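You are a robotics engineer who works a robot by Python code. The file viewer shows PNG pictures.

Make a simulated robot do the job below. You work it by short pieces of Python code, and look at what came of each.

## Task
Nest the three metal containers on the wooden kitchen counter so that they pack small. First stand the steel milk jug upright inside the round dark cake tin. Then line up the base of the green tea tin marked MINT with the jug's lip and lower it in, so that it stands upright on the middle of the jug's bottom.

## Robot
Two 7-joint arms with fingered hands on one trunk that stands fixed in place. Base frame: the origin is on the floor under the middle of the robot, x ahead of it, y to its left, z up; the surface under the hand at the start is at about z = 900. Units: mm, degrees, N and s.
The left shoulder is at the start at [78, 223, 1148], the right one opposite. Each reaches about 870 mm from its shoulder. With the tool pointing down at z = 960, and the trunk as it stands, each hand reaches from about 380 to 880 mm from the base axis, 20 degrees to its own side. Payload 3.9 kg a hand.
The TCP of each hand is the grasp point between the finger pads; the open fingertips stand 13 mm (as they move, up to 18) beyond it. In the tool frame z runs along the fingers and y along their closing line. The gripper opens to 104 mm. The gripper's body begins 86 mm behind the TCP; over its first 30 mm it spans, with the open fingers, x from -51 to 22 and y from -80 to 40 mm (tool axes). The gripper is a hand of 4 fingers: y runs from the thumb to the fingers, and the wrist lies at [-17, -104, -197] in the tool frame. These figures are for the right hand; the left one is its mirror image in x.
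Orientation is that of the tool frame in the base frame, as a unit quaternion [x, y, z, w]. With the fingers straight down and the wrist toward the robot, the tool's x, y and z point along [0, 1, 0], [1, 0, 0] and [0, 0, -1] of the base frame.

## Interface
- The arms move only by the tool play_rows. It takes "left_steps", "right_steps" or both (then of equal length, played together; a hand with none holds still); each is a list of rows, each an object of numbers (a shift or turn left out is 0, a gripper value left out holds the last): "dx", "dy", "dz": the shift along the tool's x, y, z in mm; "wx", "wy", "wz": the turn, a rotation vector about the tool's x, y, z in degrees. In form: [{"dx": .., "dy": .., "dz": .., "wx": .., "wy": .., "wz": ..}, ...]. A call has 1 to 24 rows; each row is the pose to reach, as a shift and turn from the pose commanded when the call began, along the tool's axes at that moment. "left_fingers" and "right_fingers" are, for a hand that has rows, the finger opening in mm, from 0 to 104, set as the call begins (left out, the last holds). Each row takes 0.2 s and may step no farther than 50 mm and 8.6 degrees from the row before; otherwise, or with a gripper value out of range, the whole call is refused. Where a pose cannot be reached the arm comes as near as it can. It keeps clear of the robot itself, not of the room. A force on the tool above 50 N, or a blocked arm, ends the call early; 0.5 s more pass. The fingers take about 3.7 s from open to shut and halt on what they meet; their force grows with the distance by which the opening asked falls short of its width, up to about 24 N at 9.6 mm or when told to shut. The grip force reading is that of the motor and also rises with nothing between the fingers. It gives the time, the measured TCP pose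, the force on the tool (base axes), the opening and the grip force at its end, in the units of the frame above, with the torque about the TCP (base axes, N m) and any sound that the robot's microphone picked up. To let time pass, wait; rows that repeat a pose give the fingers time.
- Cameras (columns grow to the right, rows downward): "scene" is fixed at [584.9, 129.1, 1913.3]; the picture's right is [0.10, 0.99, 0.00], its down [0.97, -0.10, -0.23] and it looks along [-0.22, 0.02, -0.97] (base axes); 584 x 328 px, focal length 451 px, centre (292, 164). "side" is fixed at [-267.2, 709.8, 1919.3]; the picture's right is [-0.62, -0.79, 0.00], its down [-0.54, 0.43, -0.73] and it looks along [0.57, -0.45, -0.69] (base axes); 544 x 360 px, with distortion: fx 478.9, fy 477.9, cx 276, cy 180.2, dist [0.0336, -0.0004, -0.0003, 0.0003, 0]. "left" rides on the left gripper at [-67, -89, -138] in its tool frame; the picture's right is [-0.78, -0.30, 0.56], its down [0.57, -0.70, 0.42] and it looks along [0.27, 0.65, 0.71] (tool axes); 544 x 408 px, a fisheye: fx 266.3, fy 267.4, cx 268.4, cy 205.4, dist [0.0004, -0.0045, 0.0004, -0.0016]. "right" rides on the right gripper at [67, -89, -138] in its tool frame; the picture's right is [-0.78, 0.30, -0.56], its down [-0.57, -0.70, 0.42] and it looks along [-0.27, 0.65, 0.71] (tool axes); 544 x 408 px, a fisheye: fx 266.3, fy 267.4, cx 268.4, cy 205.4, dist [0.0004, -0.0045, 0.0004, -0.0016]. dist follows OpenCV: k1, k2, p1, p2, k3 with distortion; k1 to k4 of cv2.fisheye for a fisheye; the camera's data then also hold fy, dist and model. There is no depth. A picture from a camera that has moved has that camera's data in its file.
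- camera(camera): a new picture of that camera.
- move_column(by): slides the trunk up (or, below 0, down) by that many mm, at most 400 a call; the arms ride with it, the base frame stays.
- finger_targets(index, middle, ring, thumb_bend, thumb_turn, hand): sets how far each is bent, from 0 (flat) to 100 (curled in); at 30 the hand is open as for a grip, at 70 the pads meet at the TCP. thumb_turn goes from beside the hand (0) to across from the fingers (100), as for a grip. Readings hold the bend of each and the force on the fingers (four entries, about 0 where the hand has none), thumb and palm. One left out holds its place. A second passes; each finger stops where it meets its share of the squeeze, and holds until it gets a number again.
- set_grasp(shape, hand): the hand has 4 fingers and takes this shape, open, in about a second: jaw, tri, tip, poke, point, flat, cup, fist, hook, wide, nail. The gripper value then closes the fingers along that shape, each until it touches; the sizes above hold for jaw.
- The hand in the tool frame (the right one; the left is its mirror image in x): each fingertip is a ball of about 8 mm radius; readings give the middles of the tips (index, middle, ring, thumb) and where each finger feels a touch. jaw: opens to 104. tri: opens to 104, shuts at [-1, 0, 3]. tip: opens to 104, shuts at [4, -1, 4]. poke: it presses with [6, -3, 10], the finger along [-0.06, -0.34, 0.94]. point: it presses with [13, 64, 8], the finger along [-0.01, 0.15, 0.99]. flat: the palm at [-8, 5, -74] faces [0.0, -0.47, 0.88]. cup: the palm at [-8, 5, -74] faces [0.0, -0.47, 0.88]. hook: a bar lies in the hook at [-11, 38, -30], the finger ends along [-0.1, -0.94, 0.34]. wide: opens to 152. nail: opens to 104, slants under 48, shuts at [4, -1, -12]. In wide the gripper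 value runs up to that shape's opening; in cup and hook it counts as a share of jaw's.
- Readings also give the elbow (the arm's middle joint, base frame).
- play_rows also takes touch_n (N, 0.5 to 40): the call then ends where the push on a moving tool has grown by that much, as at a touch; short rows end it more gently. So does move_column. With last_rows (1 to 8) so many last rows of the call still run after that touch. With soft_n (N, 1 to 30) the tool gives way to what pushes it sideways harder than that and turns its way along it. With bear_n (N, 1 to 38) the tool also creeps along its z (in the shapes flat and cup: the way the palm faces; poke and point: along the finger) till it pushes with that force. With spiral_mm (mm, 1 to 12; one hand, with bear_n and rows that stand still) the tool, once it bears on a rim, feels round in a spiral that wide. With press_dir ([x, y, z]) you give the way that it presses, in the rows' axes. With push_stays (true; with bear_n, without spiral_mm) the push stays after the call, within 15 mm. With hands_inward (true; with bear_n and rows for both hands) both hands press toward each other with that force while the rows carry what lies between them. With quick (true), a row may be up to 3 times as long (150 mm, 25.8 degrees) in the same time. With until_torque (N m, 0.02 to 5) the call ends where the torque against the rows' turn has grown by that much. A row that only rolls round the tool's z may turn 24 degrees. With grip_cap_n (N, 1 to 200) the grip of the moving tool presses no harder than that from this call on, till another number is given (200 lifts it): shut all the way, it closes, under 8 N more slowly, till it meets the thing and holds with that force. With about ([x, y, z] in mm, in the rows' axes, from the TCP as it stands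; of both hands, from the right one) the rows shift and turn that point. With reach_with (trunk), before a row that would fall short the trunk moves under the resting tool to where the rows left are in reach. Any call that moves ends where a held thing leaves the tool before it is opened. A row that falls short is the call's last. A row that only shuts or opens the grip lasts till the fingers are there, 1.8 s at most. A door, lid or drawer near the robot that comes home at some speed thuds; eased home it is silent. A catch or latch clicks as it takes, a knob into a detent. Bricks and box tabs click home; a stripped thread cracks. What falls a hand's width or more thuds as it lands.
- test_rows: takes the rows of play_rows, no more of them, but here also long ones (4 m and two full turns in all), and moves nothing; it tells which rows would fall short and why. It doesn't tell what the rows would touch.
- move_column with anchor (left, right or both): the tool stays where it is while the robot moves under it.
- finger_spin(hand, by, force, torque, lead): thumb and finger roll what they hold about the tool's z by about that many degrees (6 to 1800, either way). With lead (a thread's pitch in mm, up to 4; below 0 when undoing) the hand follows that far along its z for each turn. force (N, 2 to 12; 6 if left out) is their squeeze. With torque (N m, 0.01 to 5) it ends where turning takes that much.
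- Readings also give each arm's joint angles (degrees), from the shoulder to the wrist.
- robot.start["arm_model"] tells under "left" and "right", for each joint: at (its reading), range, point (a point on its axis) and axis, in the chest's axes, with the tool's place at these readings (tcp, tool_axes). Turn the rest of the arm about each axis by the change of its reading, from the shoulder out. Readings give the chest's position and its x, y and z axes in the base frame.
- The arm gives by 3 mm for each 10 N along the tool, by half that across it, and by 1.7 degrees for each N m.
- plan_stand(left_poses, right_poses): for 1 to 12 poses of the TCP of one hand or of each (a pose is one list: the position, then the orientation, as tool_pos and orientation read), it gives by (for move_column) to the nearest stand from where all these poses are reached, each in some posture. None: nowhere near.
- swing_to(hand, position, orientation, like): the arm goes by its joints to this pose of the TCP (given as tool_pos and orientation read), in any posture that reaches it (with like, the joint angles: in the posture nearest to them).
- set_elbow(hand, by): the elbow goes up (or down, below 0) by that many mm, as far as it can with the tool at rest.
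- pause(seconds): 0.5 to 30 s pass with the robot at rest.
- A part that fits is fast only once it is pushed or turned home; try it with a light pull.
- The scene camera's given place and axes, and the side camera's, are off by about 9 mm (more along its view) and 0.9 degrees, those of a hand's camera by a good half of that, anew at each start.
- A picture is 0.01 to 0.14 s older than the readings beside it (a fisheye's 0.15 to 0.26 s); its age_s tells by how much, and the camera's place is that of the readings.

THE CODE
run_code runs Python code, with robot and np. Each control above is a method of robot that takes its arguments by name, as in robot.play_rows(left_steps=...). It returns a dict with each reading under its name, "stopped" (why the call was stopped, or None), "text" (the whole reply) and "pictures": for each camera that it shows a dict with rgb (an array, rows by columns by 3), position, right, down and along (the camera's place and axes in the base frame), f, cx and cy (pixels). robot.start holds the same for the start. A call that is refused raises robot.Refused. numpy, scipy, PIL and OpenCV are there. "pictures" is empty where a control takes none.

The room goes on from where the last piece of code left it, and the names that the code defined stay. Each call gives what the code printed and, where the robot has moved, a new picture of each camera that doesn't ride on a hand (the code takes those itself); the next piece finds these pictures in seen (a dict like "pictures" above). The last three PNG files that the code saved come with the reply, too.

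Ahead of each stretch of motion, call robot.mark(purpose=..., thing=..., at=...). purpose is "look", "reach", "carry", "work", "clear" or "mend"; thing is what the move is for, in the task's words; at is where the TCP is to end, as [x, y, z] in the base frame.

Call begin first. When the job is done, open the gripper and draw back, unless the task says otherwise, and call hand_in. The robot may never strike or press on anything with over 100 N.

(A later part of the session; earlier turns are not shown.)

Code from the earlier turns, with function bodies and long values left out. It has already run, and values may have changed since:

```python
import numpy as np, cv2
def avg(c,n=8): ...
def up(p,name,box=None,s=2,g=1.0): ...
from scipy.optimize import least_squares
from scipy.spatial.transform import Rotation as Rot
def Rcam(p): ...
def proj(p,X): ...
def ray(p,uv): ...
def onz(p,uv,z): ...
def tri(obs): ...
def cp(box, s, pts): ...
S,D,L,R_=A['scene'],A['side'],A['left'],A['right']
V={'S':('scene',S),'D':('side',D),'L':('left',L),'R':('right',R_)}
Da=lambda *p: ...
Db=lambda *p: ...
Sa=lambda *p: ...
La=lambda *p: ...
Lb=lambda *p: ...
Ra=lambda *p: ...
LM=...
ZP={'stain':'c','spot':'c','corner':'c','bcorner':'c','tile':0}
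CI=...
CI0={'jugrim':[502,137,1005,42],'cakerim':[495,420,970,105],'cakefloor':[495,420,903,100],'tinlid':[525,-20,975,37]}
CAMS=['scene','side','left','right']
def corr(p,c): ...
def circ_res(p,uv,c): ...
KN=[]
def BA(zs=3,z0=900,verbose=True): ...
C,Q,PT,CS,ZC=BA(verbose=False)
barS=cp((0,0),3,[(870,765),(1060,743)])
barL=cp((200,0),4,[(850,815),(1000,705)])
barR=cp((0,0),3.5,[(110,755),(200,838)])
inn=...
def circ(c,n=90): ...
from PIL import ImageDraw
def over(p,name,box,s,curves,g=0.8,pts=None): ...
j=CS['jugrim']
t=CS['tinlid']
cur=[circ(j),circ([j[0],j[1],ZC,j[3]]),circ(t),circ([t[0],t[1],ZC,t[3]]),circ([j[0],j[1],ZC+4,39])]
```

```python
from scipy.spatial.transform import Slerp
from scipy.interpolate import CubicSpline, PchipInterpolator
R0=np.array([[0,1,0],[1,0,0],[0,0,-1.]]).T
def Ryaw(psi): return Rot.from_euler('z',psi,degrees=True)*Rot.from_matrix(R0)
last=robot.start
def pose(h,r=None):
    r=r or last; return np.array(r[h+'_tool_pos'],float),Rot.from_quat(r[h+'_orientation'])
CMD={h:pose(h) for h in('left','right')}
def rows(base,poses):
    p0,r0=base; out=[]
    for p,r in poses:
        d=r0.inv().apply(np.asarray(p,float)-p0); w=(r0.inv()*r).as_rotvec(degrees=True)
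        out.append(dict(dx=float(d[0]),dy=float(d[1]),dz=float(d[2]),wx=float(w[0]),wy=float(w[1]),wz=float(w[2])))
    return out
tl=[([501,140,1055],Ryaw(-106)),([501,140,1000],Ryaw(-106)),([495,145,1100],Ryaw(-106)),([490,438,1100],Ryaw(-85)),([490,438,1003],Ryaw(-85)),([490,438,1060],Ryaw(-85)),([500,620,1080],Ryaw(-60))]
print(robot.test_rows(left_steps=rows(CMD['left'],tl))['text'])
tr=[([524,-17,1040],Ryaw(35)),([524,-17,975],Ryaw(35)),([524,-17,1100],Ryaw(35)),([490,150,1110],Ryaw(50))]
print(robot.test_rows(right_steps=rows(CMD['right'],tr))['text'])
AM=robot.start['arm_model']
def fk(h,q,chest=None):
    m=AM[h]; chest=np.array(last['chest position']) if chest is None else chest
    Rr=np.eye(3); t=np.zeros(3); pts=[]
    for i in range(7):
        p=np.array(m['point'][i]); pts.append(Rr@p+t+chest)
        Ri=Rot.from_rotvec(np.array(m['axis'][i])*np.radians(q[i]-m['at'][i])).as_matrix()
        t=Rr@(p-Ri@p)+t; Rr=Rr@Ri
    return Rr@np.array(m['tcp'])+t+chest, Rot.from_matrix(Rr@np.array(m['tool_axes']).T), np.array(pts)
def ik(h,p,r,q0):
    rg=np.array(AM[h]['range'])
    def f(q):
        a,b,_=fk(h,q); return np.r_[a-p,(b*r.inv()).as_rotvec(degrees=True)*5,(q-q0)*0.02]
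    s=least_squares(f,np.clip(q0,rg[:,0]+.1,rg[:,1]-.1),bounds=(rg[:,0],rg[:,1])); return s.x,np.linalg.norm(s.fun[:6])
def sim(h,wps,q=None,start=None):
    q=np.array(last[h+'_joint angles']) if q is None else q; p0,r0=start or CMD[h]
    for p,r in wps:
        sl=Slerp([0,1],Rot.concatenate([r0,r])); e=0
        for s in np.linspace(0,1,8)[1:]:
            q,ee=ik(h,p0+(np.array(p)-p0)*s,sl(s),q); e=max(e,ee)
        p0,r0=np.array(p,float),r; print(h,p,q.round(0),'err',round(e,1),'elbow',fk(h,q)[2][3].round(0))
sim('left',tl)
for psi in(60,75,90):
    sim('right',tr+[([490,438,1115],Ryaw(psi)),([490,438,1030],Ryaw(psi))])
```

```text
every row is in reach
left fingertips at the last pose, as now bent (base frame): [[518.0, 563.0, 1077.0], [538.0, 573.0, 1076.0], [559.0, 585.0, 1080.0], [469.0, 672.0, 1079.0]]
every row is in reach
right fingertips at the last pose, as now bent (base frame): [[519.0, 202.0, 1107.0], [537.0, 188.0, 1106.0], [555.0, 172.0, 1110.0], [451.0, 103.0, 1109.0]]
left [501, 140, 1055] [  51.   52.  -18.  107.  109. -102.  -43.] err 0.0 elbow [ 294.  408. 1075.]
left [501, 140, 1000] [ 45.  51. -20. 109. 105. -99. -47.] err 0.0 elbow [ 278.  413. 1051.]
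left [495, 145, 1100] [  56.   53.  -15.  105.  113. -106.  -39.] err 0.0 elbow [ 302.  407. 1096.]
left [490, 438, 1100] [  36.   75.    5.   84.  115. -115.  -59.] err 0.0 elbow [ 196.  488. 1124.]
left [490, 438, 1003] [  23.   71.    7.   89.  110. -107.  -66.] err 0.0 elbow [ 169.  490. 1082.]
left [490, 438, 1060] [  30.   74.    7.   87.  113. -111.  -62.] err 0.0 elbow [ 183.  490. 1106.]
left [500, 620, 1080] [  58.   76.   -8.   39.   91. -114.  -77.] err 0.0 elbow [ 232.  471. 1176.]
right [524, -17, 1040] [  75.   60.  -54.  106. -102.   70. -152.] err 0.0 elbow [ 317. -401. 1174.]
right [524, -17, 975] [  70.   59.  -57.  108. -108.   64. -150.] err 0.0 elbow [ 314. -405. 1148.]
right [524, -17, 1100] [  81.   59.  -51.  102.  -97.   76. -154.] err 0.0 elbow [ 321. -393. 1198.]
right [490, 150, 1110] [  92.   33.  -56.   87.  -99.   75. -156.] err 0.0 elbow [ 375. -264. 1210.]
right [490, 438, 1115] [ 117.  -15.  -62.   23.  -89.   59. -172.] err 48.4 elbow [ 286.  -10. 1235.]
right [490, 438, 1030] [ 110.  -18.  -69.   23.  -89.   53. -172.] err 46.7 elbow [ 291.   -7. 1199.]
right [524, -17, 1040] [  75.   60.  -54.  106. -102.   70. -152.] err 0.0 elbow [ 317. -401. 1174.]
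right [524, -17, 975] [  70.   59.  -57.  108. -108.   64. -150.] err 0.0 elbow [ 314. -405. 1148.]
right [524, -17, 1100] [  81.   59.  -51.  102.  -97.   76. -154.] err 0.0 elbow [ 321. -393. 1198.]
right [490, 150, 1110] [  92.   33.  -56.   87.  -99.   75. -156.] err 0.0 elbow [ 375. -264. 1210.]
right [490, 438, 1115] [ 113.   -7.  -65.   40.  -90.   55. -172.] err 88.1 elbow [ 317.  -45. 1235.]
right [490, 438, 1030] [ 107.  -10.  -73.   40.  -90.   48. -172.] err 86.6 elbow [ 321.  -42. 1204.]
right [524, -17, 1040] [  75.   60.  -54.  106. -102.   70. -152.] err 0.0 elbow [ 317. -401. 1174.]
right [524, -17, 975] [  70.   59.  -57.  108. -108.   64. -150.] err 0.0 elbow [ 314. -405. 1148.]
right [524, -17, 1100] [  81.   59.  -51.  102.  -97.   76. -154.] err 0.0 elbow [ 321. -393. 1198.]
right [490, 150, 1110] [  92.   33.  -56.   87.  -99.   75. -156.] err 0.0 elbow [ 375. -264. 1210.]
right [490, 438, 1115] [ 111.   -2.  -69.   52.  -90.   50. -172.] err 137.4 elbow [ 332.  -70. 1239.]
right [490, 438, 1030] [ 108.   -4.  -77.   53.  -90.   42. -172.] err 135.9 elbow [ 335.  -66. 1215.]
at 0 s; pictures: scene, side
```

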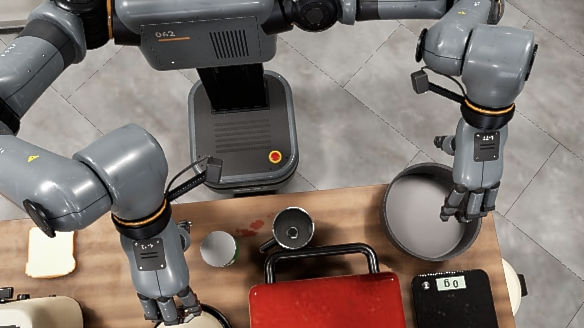

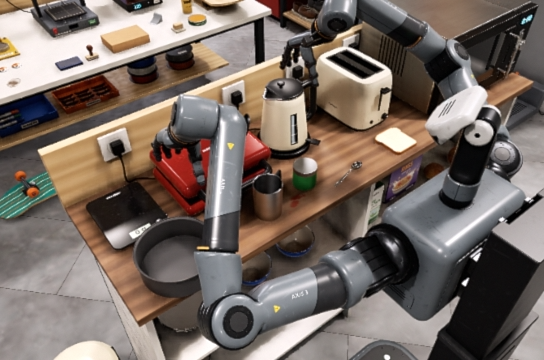

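```python
for psi in(-100,-80,-60):
    print(psi)
    tl=[([501,140,1050],Ryaw(-104)),([501,140,1000],Ryaw(-104)),([490,200,1095],Ryaw(-104)),([490,438,1095],Ryaw(psi)),([490,438,1003],Ryaw(psi)),([490,438,1050],Ryaw(psi)),([524,-17,1015],Ryaw(-90)),([524,-17,975],Ryaw(-90)),([480,100,1100],Ryaw(-90)),([490,438,1105],Ryaw(psi)),([490,438,1030],Ryaw(psi))]
    print(robot.test_rows(left_steps=rows(CMD['left'],tl))['text'])
    sim('left',tl)
```

```text
-100
every row is in reach
left fingertips at the last pose, as now bent (base frame): [[467.0, 382.0, 1027.0], [489.0, 377.0, 1026.0], [513.0, 372.0, 1030.0], [499.0, 497.0, 1029.0]]
left [501, 140, 1050] [  50.   52.  -18.  108.  108. -101.  -41.] err 0.0 elbow [ 290.  411. 1073.]
left [501, 140, 1000] [ 44.  52. -20. 110. 104. -97. -45.] err 0.0 elbow [ 275.  415. 1051.]
left [490, 200, 1095] [  50.   59.  -10.  106.  116. -107.  -43.] err 0.0 elbow [ 274.  435. 1095.]
left [490, 438, 1095] [  48.   83.  -17.   78.  126. -115.  -76.] err 0.0 elbow [ 198.  488. 1171.]
left [490, 438, 1003] [  36.   83.  -18.   83.  124. -105.  -84.] err 0.0 elbow [ 179.  495. 1146.]
left [490, 438, 1050] [  42.   84.  -17.   81.  125. -110.  -80.] err 0.0 elbow [ 187.  493. 1159.]
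left [524, -17, 1015] [ 66.  45. -45. 107.  96. -76. -20.] err 0.0 elbow [ 339.  358. 1108.]
left [524, -17, 975] [ 62.  45. -47. 107.  93. -73. -22.] err 0.0 elbow [ 333.  361. 1090.]
left [480, 100, 1100] [ 61.  65. -27. 116. 114. -85. -23.] err 0.0 elbow [ 281.  437. 1143.]
left [490, 438, 1105] [  52.   85.  -21.   77.  128. -115.  -77.] err 0.0 elbow [ 198.  487. 1181.]
left [490, 438, 1030] [  41.   86.  -22.   82.  127. -106.  -83.] err 0.0 elbow [ 181.  495. 1163.]
-80
every row is in reach
left fingertips at the last pose, as now bent (base frame): [[487.0, 377.0, 1027.0], [510.0, 380.0, 1026.0], [534.0, 385.0, 1030.0], [478.0, 497.0, 1029.0]]
left [501, 140, 1050] [  50.   52.  -18.  108.  108. -101.  -41.] err 0.0 elbow [ 290.  411. 1073.]
left [501, 140, 1000] [ 44.  52. -20. 110. 104. -97. -45.] err 0.0 elbow [ 275.  415. 1051.]
left [490, 200, 1095] [  50.   59.  -10.  106.  116. -107.  -43.] err 0.0 elbow [ 274.  435. 1095.]
left [490, 438, 1095] [  33.   75.    8.   87.  113. -112.  -55.] err 0.0 elbow [ 187.  490. 1117.]
left [490, 438, 1003] [  20.   71.   10.   92.  108. -105.  -61.] err 0.0 elbow [ 162.  491. 1077.]
left [490, 438, 1050] [  26.   73.   10.   90.  111. -108.  -58.] err 0.0 elbow [ 174.  492. 1097.]
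left [524, -17, 1015] [ 58.  36. -34. 106.  87. -87. -20.] err 0.0 elbow [ 338.  331. 1056.]
left [524, -17, 975] [ 54.  36. -36. 107.  84. -83. -22.] err 0.0 elbow [ 327.  335. 1038.]
left [480, 100, 1100] [ 53.  51. -15. 116. 104. -98. -19.] err 0.0 elbow [ 300.  404. 1082.]
left [490, 438, 1105] [  35.   73.   10.   86.  111. -115.  -54.] err 0.0 elbow [ 196.  486. 1113.]
left [490, 438, 1030] [  24.   70.   12.   91.  108. -109.  -59.] err 0.0 elbow [ 174.  487. 1077.]
-60
every row is in reach
left fingertips at the last pose, as now bent (base frame): [[508.0, 381.0, 1027.0], [528.0, 391.0, 1026.0], [549.0, 403.0, 1030.0], [459.0, 490.0, 1029.0]]
left [501, 140, 1050] [  50.   52.  -18.  108.  108. -101.  -41.] err 0.0 elbow [ 290.  411. 1073.]
left [501, 140, 1000] [ 44.  52. -20. 110. 104. -97. -45.] err 0.0 elbow [ 275.  415. 1051.]
left [490, 200, 1095] [  50.   59.  -10.  106.  116. -107.  -43.] err 0.0 elbow [ 274.  435. 1095.]
left [490, 438, 1095] [  21.   76.   18.   96.  108. -102.  -38.] err 0.0 elbow [ 154.  499. 1107.]
left [490, 438, 1003] [ 10.  70.  18. 101. 102. -95. -44.] err 0.0 elbow [ 130.  495. 1063.]
left [490, 438, 1050] [ 15.  73.  19.  99. 105. -98. -41.] err 0.0 elbow [ 142.  498. 1084.]
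left [524, -17, 1015] [ 58.  36. -34. 106.  87. -87. -20.] err 0.0 elbow [ 337.  330. 1055.]
left [524, -17, 975] [ 54.  35. -36. 107.  84. -84. -22.] err 0.0 elbow [ 327.  334. 1037.]
left [480, 100, 1100] [ 53.  50. -15. 116. 104. -98. -19.] err 0.0 elbow [ 301.  402. 1080.]
left [490, 438, 1105] [  25.   71.   20.   96.  103. -108.  -36.] err 0.0 elbow [ 175.  490. 1089.]
left [490, 438, 1030] [  15.   65.   21.  100.   98. -103.  -41.] err 0.0 elbow [ 152.  485. 1049.]
at 0 s; pictures: scene, side
```

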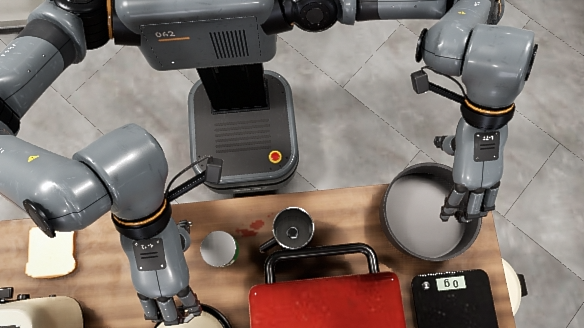

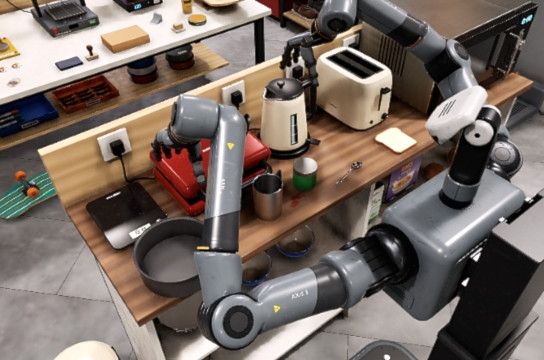

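```python
def show(r,h='left'):
    print('t',r['time_s'],'stopped',r['stopped'])
    for k in ['tool_pos','orientation','wrist_force','wrist_torque','grip_width','gripper_force','bend','finger forces','fingertips','joint angles']:
        print(' ',k,r.get(h+'_'+k))
    print('  chest',r.get('chest position'))
    known=set(robot.start.keys())
    for k in r:
        if k not in known: print('  +',k,r[k])
def ease(n,a=.25):
    t=(np.arange(n)+.5)/n; v=np.minimum(1,np.minimum(t,1-t)/a+.1); return np.cumsum(v)/v.sum()
def bez(ctrl,s):
    c=np.array(ctrl,float); from math import comb
    u=np.linspace(0,1,400); n=len(c)-1
    X=sum(comb(n,i)*((1-u)**(n-i)*u**i)[:,None]*c[i] for i in range(n+1))
    l=np.r_[0,np.cumsum(np.linalg.norm(np.diff(X,axis=0),axis=1))]; l/=max(l[-1],1e-9)
    return np.c_[[np.interp(s,l,X[:,k]) for k in range(3)]].T
def path(ctrl,r1,n,h='left',a=.25):
    p0,r0=CMD[h]; s=ease(n,a); X=bez([p0]+list(ctrl),s); sl=Slerp([0,1],Rot.concatenate([r0,r1]))
    return [(X[i],sl(min(1,s[i]))) for i in range(n)]
def play(poses,h='left',**kw):
    global last
    last=robot.play_rows(**{h+'_steps':rows(CMD[h],poses)},**kw)
    CMD[h]=(np.array(poses[-1][0],float),poses[-1][1]) if not last['stopped'] else pose(h)
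    show(last,h); return last
robot.mark(purpose='reach',thing='steel milk jug',at=[501,140,1000])
last=robot.set_grasp(shape='tri',hand='left'); show(last)
r=play(path([[501,150,1160],[501,140,1050]],Ryaw(-104),17,a=.2))
L1=avg('left',6); r1=last
up(L1,'a.png',None,2.5,0.8)
```

```text
t 0.9 stopped None
  tool_pos [471.1, 383.1, 1229.0]
  orientation [0.707, 0.707, 0.0, -0.001]
  wrist_force [-0.3, 0.0, -0.2]
  wrist_torque [-0.03, -0.02, -0.01]
  grip_width 103.7
  gripper_force 0.0
  bend [30.0, 30.0, 92.0, 30.0, 98.0]
  finger forces [0.0, 0.0, 0.0, 0.0, 0.0, 0.1]
  fingertips [[-12.4, 58.8, 3.3], [11.1, 60.3, 4.5], [30.4, -7.2, -49.6], [0.3, -60.2, 0.9]]
  joint angles [22.5, 93.2, 23.3, 115.8, 93.7, -97.1, 32.8]
  chest [0.7, -0.5, 1146.3]
t 4.7 stopped None
  tool_pos [499.1, 138.2, 1049.6]
  orientation [0.993, -0.121, 0.002, 0.001]
  wrist_force [0.0, 0.3, 0.3]
  wrist_torque [0.0, -0.01, 0.02]
  grip_width 103.6
  gripper_force 0.0
  bend [30.0, 30.0, 95.0, 30.0, 98.0]
  finger forces [0.0, 0.0, 0.1, 0.0, 0.0, 0.1]
  fingertips [[-12.4, 58.8, 3.3], [11.1, 60.3, 4.5], [29.9, -7.0, -53.3], [0.3, -60.2, 0.9]]
  joint angles [51.3, 55.6, -20.5, 108.7, 110.8, -97.7, -42.0]
  chest [0.9, -0.6, 1146.3]
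  + left joints allow a turn about the tool's z of [120.0, -210.0]
left 4.453863901797822
at 5 s; pictures: scene, side, a.png
```

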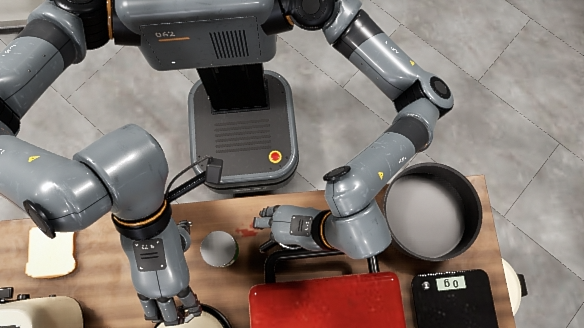

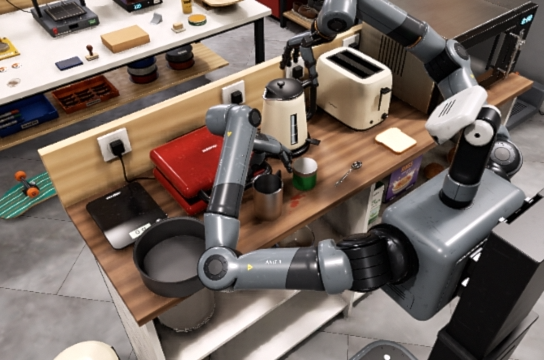

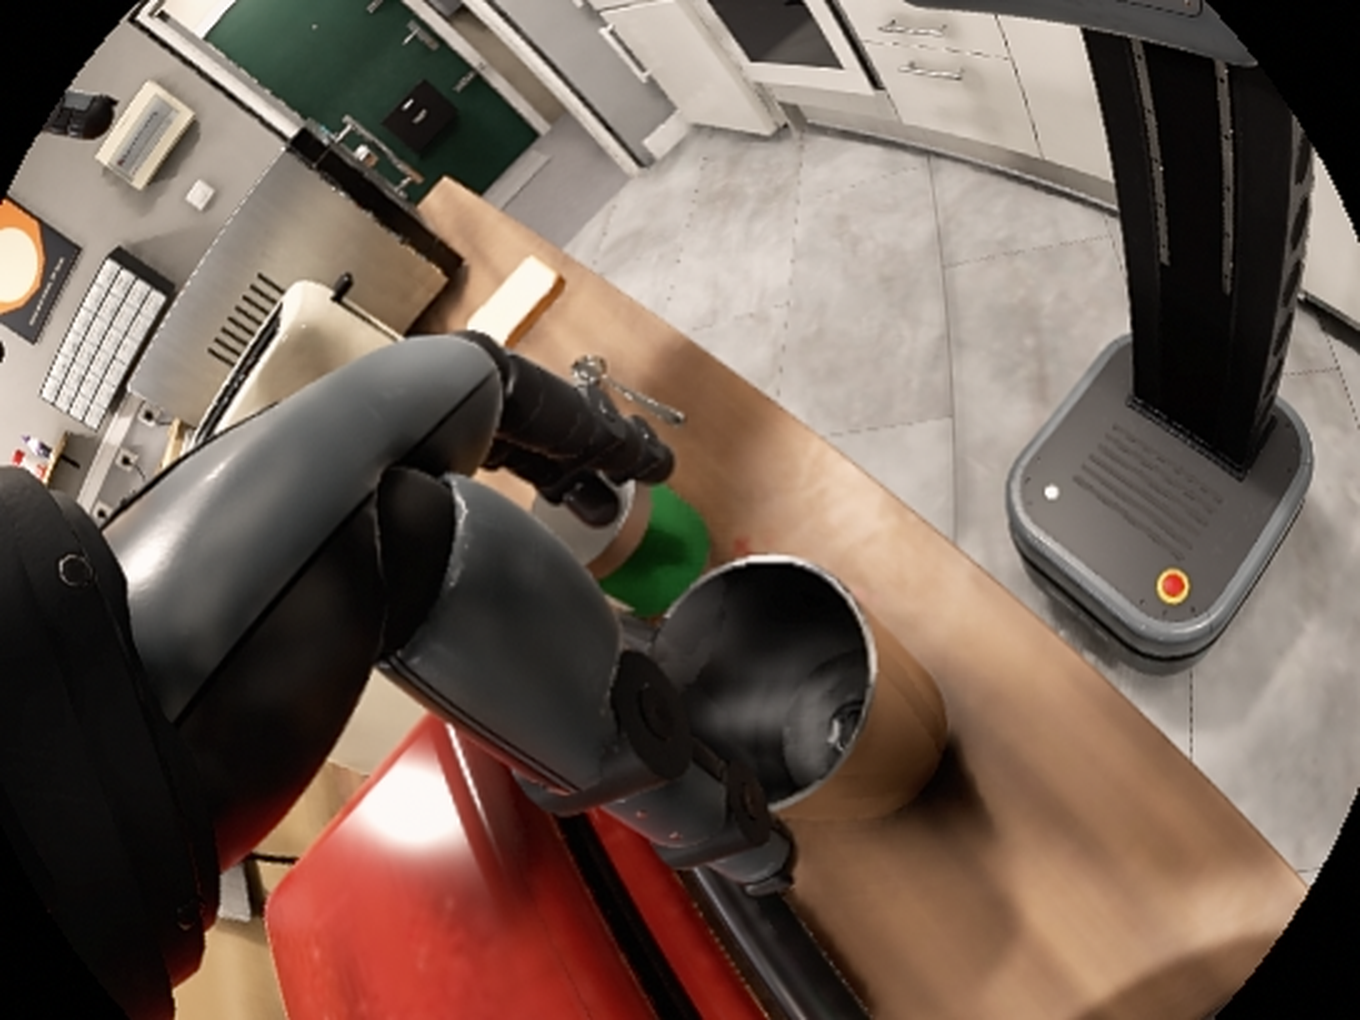

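```python
print(r1['text'])
q=corr(L1,C['left'])
over(q,'a.png',(230,180,400,370),7,cur,0.7,pts=[PT['stain'],PT['spot']])
over(q,'b.png',(190,90,544,290),4,cur,0.8,pts=[PT['estop'],PT['spoon'],PT['bread']])
up(L1,'c.png',(300,255,370,325),14,0.55)
```

```text
time_s: 4.7
left_tool_pos: [499.1, 138.2, 1049.6]
left_orientation: [0.993, -0.121, 0.002, 0.001]
left_wrist_force: [0.0, 0.3, 0.3]
left_wrist_torque: [0.0, -0.01, 0.02]
left_grip_width: 103.6
left_gripper_force: 0.0
left_shape: tri
left_bend: [30.0, 30.0, 95.0, 30.0, 98.0]
left_finger forces: [0.0, 0.0, 0.1, 0.0, 0.0, 0.1]
left_fingertips: [[-12.4, 58.8, 3.3], [11.1, 60.3, 4.5], [29.9, -7.0, -53.3], [0.3, -60.2, 0.9]]
left_joint angles: [51.3, 55.6, -20.5, 108.7, 110.8, -97.7, -42.0]
left_elbow: [283.3, 420.3, 1085.5]
right_tool_pos: [570.6, -23.0, 1261.3]
right_orientation: [0.707, 0.707, 0.0, -0.001]
right_wrist_force: [-0.8, -0.2, 0.2]
right_wrist_torque: [0.03, -0.02, 0.03]
right_grip_width: 103.9
right_gripper_force: 0.1
right_shape: jaw
right_bend: [30.0, 30.0, 30.0, 30.0, 98.0]
right_finger forces: [0.0, 0.0, 0.0, 0.1, 0.1, 0.1]
right_fingertips: [[12.2, 58.8, 2.2], [-11.1, 59.2, 3.9], [-35.0, 59.1, 0.1], [0.2, -59.1, 0.8]]
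right_joint angles: [106.4, 48.3, -53.5, 75.6, -104.0, 99.8, -132.3]
right_elbow: [334.9, -311.3, 1296.2]
left joints allow a turn about the tool's z of: [120.0, -210.0]
trunk travel left (down, up): [-599.0, 341.0]
chest position: [0.9, -0.6, 1146.3]
chest axes: [[1.0, 0.0, -0.0004], [0.0, 1.0, 0.0], [0.0004, 0.0, 1.0]]
at 5 s; pictures: a.png, b.png, c.png
```

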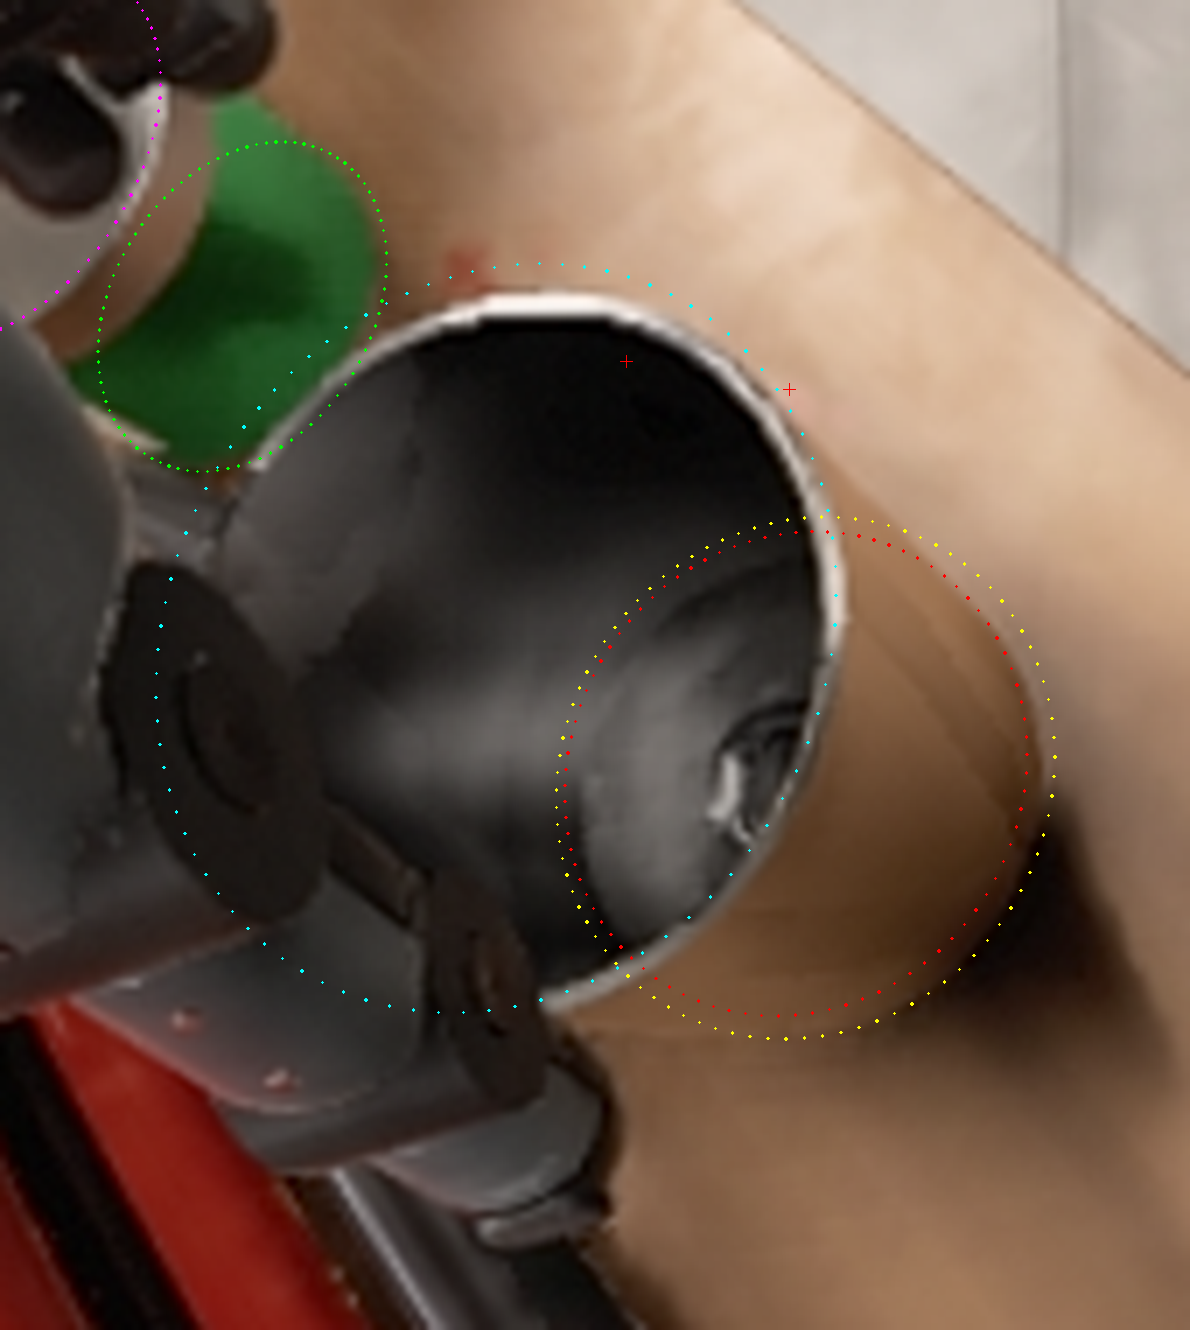

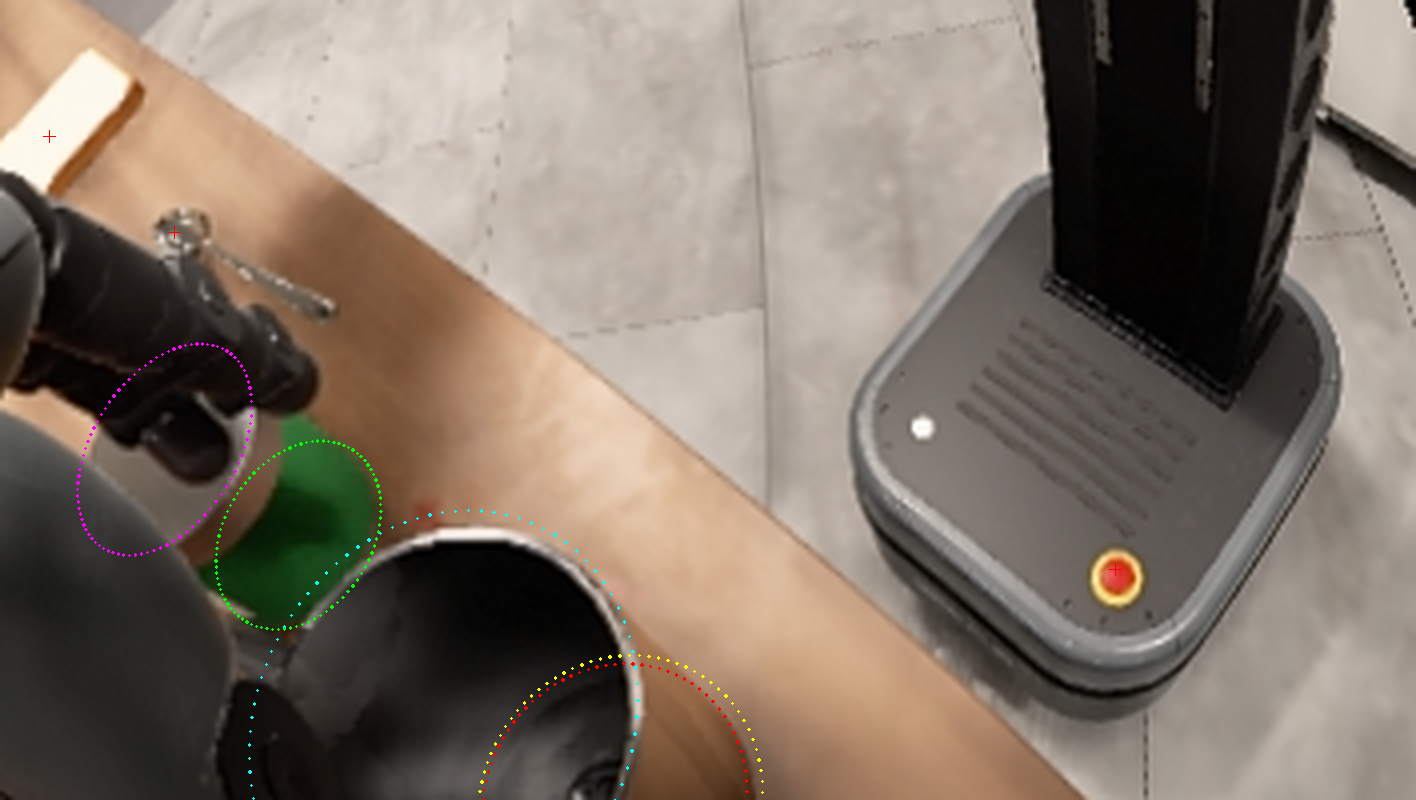

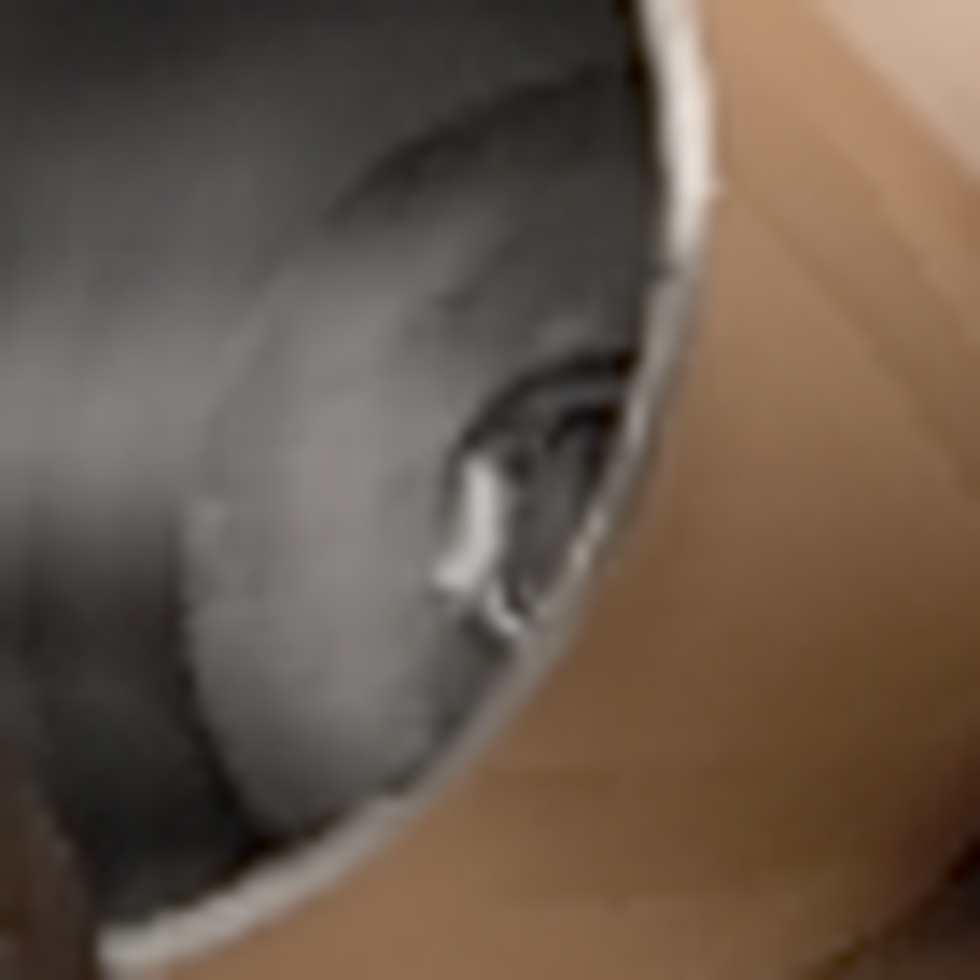

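```python
V['L1']=('left',L1)
LM['estop'].append(('L1',cp((190,90),4,(1117,577)))); LM['spoon'].append(('L1',cp((190,90),4,(182,230))))
LM['spoonend']=[('L1',cp((190,90),4,(335,311))),Ra(568,1325),Db(627,731)]
LM['stain2']=[('L1',cp((230,180),7,(466,270))),('R',cp((10,225),7,(757,785))),('L',cp((440,100),8,(668,615)))]; ZP['stain2']='c'
LM['tile']=[('L1',cp((190,90),4,(765,308))),Lb(1321,326)]; ZP['tile']=0
print(onz(corr(L1,C['left']),LM['tile'][0][1],0),onz(Q['L'],LM['tile'][1][1],0))
LM.pop('tile')
CI['jugrim'].append(('L1',cp((230,180),7,[(545,291),(640,303),(730,355),(810,468),(845,600),(822,750),(765,865),(680,945),(560,1010),(430,313),(330,383),(255,457)])))
CI['jugin']=[('L1',cp((230,180),7,[(545,318),(635,326),(715,372),(792,478),(822,600),(803,740),(750,852),(668,928),(555,993),(437,331)]))]+[(v,inn[v]) for v in inn]; CI0['jugin']=[501,140,1008,39]
CI['tinlid'].append(('L1',cp((230,180),7,[(167,100),(145,205),(90,278),(30,322)])))
C,Q,PT,CS,ZC=BA(verbose=True)
for z in (1004,1007,1010):
    for n,k in(('jugrim',-1),('jugin',0)):
        X=onz(Q['L1'],CI[n][k][1],z); s=least_squares(lambda c:np.linalg.norm(X[:,:2]-c[:2],axis=1)-c[2],[500,140,40]); print(z,n,s.x.round(1),np.abs(s.fun).max().round(2))
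print([ (robot.camera(camera='left')['pictures']['left']['position']) for i in range(3)])
```

```text
[[  53.18280111 -490.25025025    0.        ]] [[ 381.33490253 -189.28569685    0.        ]]
jugrim S [-0.8 -0.4 -0.   0.4 -0.4 -0.1  0.1  0. ]
jugrim L [-0.1  0.2 -0.2  0.1 -0.2 -0.1 -0.4  0.1]
jugrim R [-1.  -0.2 -0.1 -0.5 -0.4 -0.5 -0.6 -1. ]
jugrim D [-0.2 -0.  -0.2  0.1]
jugrim L1 [ 0.3 -0.   0.2  0.6 -0.1 -0.  -0.2  0.8  0.7  0.   1.1  0.3]
cakerim S [-0.7 -0.1  0.3 -0.4  0.8 -1.3  0.4  0.2]
cakerim L [-0.3 -0.3 -0.2  0.8  0.2  0.4  0.1 -0.1]
cakerim D [-0.9  0.2 -0.4  0.3  0.1 -0.2]
cakefloor S [ 0.5  0.4 -0.6 -0.6]
cakefloor L [ 1.2 -0.6  0.2 -0.6  0.6]
cakefloor D [-0.5 -0.5  0.1  0.4]
tinlid S [-0.1  0.2 -0.2 -0.2]
tinlid L [-0.1 -0.1  0.3  0.1  0.4 -0.2]
tinlid R [ 0.   0.2  0.1 -0.1 -0.4 -0.7]
tinlid D [-0.2  0.5  0.1 -0.5]
tinlid L1 [ 0.2 -0.6  0.1  0.9]
jugin L1 [ 0.6 -0.3 -0.1  0.3  0.  -0.1 -0.6  0.4 -0.5 -0.7]
jugin L [-0.1  0.4 -0.1  0.2]
jugin R [ 0.   0.6  0.3 -0.2]
jugin S [0.  0.3 0.1 0.3]
cost 66.1544647839051 zc 898.5025232376103 2.3577406780579335
scene [ -8.28   5.29 -10.97   0.7    0.48  -0.38]
side [ 0.83  0.14 -0.58  0.28 -0.3   0.14]
left [-2.33  2.51  3.98 -0.29 -0.12  0.33]
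right [ 0.97 -0.1  -2.62  0.19  0.26  0.09]
jugrim [ 502.7  140.  1008.    42.4] [0.6 0.7 2.2 0.2]
cakerim [491.8 440.3 968.3 105.5] [0.8 0.8 2.5 0.5]
cakefloor [492.5 439.1 901.7  99.4] [1.1 1.1 3.8 1.2]
tinlid [525.7 -17.7 973.4  37. ] [1.  1.3 2.3 0.3]
jugin [ 502.3  140.3 1007.5   39.4] [0.6 0.8 2.3 0.3]
1004 jugrim [503.3 137.9  42.9] 0.66
1004 jugin [503.5 138.2  40.5] 0.65
1007 jugrim [502.5 139.6  42.2] 0.65
1007 jugin [502.8 139.9  39.8] 0.64
1010 jugrim [501.8 141.3  41.5] 0.64
1010 jugin [502.  141.6  39.2] 0.63
[array([ 454.5,  242.7, 1188.1]), array([ 454.5,  242.7, 1188.1]), array([ 454.5,  242.7, 1188.1])]
at 5 s; pictures: none, as the robot has not moved
```

```python
def sync(h='left'): CMD[h]=pose(h)
def tilt(r): return (r*Rot.from_matrix(R0).inv()).as_euler('zyx',degrees=True).round(2)
sync(); print(tilt(CMD['left'][1]))
G=np.array([502.3,140.6,992.])
robot.mark(purpose='reach',thing='steel milk jug',at=G.tolist())
r=play(path([G+[0,0,30],G],Ryaw(-104),5))
L2=avg('left',4); r2=last
if not r['stopped'] and max(r['left_finger forces'])<1:
    r=play([CMD['left']],left_fingers=70,grip_cap_n=14)
L3=avg('left',6); r3=last
j=CS['jugrim']; t=CS['tinlid']
cur=[circ(j),circ([j[0],j[1],ZC,j[3]]),circ(t),circ([t[0],t[1],ZC,t[3]])]
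over(corr(L2,C['left']),'a.png',(180,130,420,380),4,cur,0.7)
over(corr(L3,C['left']),'b.png',(180,130,420,380),5,cur,0.7)
```

```text
[-103.9    -0.21   -0.14]
t 6.2 stopped None
  tool_pos [502.1, 141.4, 992.4]
  orientation [0.992, -0.124, -0.001, 0.001]
  wrist_force [0.2, -1.0, -0.7]
  wrist_torque [-0.01, -0.02, 0.02]
  grip_width 103.6
  gripper_force 0.0
  bend [30.0, 30.0, 95.0, 30.0, 98.0]
  finger forces [0.0, 0.1, 0.0, 0.0, 0.1, 0.0]
  fingertips [[-12.4, 58.8, 3.3], [11.1, 60.3, 4.5], [29.9, -7.0, -53.3], [0.3, -60.2, 0.9]]
  joint angles [46.1, 55.5, -23.8, 109.2, 107.0, -93.6, -47.0]
  chest [0.7, -0.5, 1146.6]
  + left joints allow a turn about the tool's z of [140.0, -200.0]
left 3.01638019850861
t 7.5 stopped None
  tool_pos [502.3, 141.9, 992.6]
  orientation [0.992, -0.123, 0.001, -0.001]
  wrist_force [-0.9, 0.0, 0.6]
  wrist_torque [0.05, -0.02, 0.01]
  grip_width 82.8
  gripper_force 14.3
  bend [39.0, 40.0, 99.0, 38.0, 99.0]
  finger forces [8.9, 4.0, 0.1, 0.0, 14.0, 0.1]
  fingertips [[-10.3, 48.1, 4.9], [11.1, 47.4, 4.1], [29.6, -7.3, -59.3], [0.5, -46.3, 4.7]]
  joint angles [46.1, 55.5, -23.8, 109.2, 106.9, -93.6, -46.9]
  chest [0.6, -0.4, 1146.6]
  + left_mean force [-0.28, 0.1, 0.41]
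  + left_touch [[-10.4, 43.6, -17.2], [9.5, 41.8, 4.1], None, [-1.9, -38.9, -17.6]]
  + right_mean force [-0.17, -0.2, 0.12]
  + left joints allow a turn about the tool's z of [140.0, -200.0]
left 1.914367220427495
at 7 s; pictures: scene, side, a.png, b.png
```

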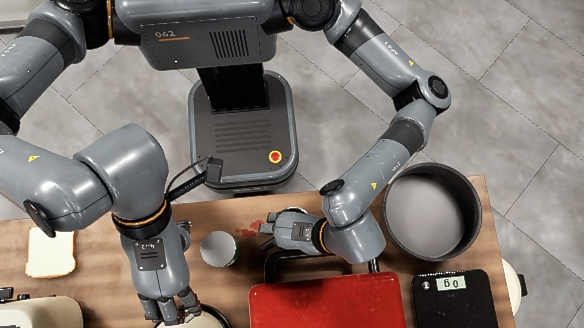

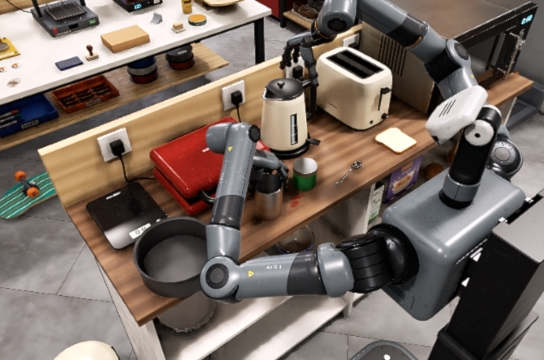

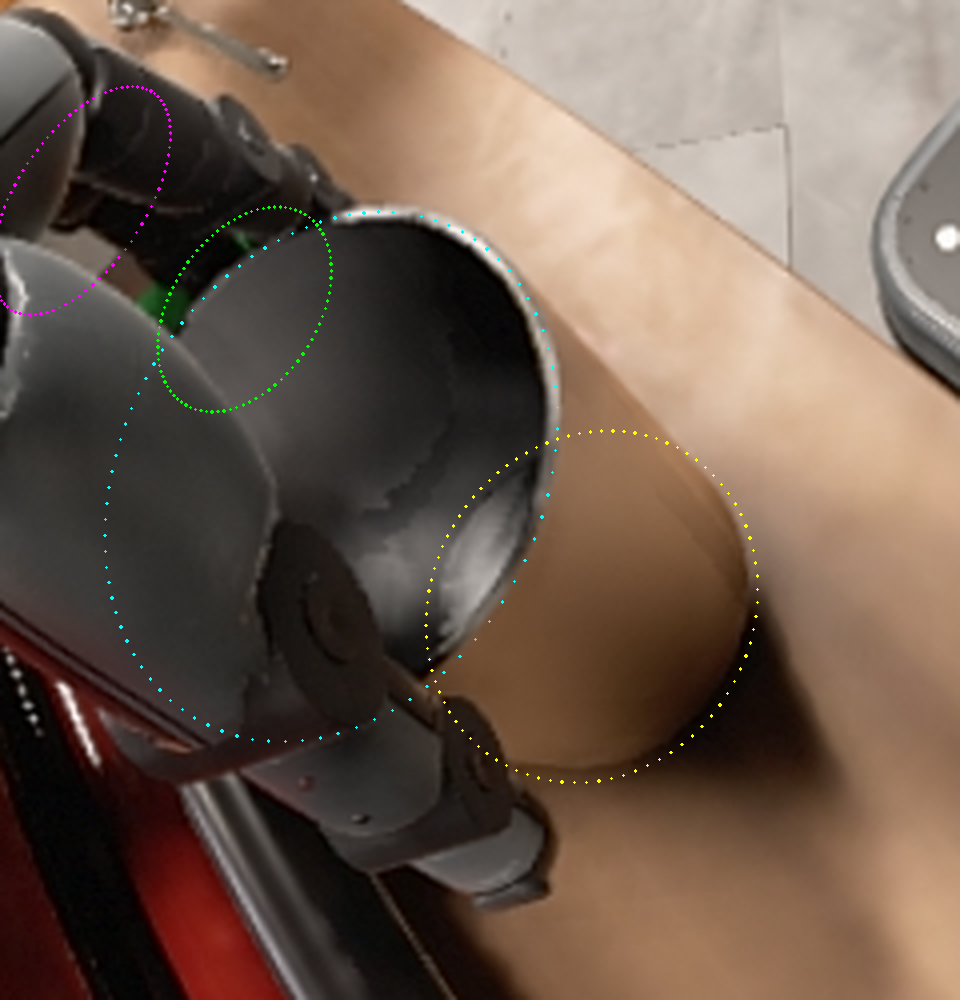

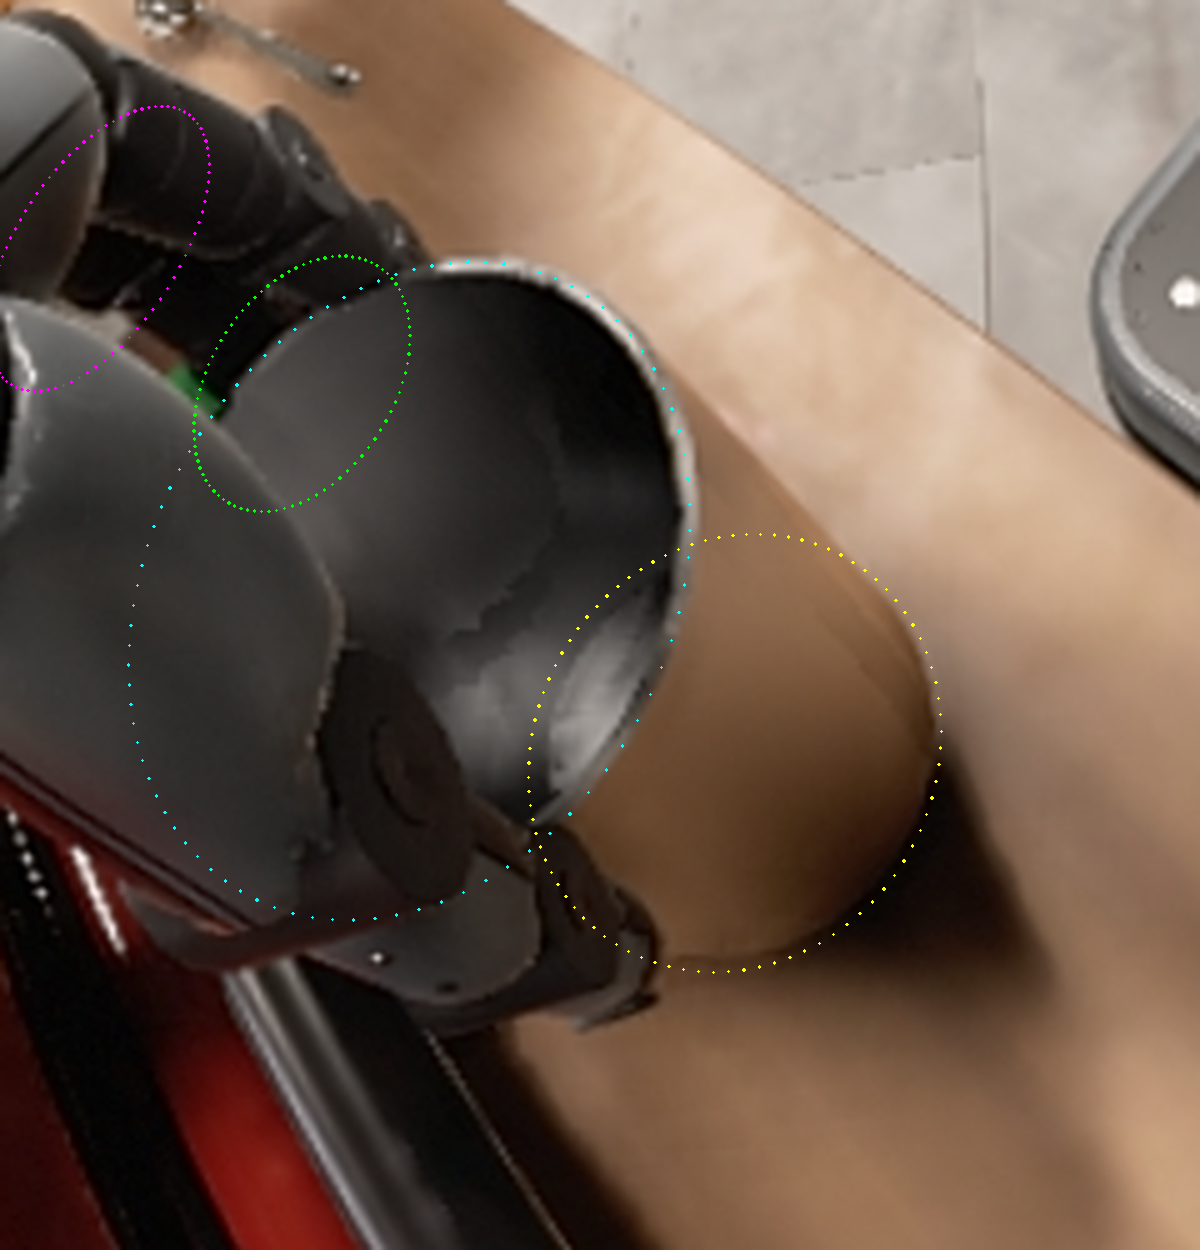

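```python
PSI=-75; Rp=Ryaw(PSI)
JT=np.array([0,2.4,0])
T=np.array([491.8,439.3,1012.])-Rp.apply(JT)
ps=path([[488,141,1120],[488,150,1120],[T[0],T[1],1120],[T[0],T[1],1150],T],Rp,17,a=.25)
print(np.array([p for p,_ in ps]).round(0))
assert all(p[2]>1080 for p,_ in ps if 280<p[1]<420)
tt=robot.test_rows(left_steps=rows(CMD['left'],ps))['text']; print(tt)
assert tt.startswith('every row')
robot.mark(purpose='carry',thing='steel milk jug',at=[float(T[0]),float(T[1]),996])
r=play(ps)
L4=avg('left',6); r4=last
p,R=pose('left'); jc=p+R.apply(JT)
ck=CS['cakerim']
cur=[circ([jc[0],jc[1],p[2]+16,42.2]),circ([jc[0],jc[1],p[2]-94,41.5]),circ(ck),circ(CS['cakefloor'])]
over(corr(L4,C['left']),'a.png',(150,60,544,408),3.4,cur,0.7)
```

```text
[[ 501.  141.  999.]
 [ 500.  141. 1014.]
 [ 497.  143. 1037.]
 [ 494.  152. 1067.]
 [ 492.  175. 1091.]
 [ 491.  206. 1104.]
 [ 490.  239. 1111.]
 [ 490.  272. 1116.]
 [ 490.  306. 1118.]
 [ 490.  340. 1118.]
 [ 491.  373. 1116.]
 [ 491.  406. 1108.]
 [ 491.  432. 1088.]
 [ 491.  440. 1058.]
 [ 491.  441. 1035.]
 [ 491.  442. 1019.]
 [ 491.  442. 1012.]]
every row is in reach
left fingertips at the last pose, as now bent (base frame): [[494.0, 394.0, 1009.0], [515.0, 401.0, 1009.0], [520.0, 458.0, 1072.0], [481.0, 488.0, 1009.0]]
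t 12.0 stopped None
  tool_pos [491.7, 443.8, 1013.9]
  orientation [0.992, 0.129, -0.001, -0.001]
  wrist_force [0.0, -0.4, -2.5]
  wrist_torque [0.03, -0.01, -0.01]
  grip_width 82.5
  gripper_force 14.0
  bend [39.0, 40.0, 100.0, 38.0, 99.0]
  finger forces [8.6, 4.4, 0.0, 0.0, 13.5, 0.1]
  fingertips [[-10.3, 48.1, 4.9], [11.1, 47.4, 4.1], [30.5, -4.5, -63.7], [0.5, -46.3, 4.7]]
  joint angles [19.1, 87.8, -2.0, 90.8, 122.9, -90.7, -63.2]
  chest [0.5, 0.6, 1145.5]
  + left_touch [[-9.2, 42.3, -16.8], [9.3, 41.8, 4.0], None, [-1.0, -39.4, -17.2]]
  + left joints allow a turn about the tool's z of [120.0, -230.0]
left 6.456816627695849
at 12 s; pictures: scene, side, a.png
```

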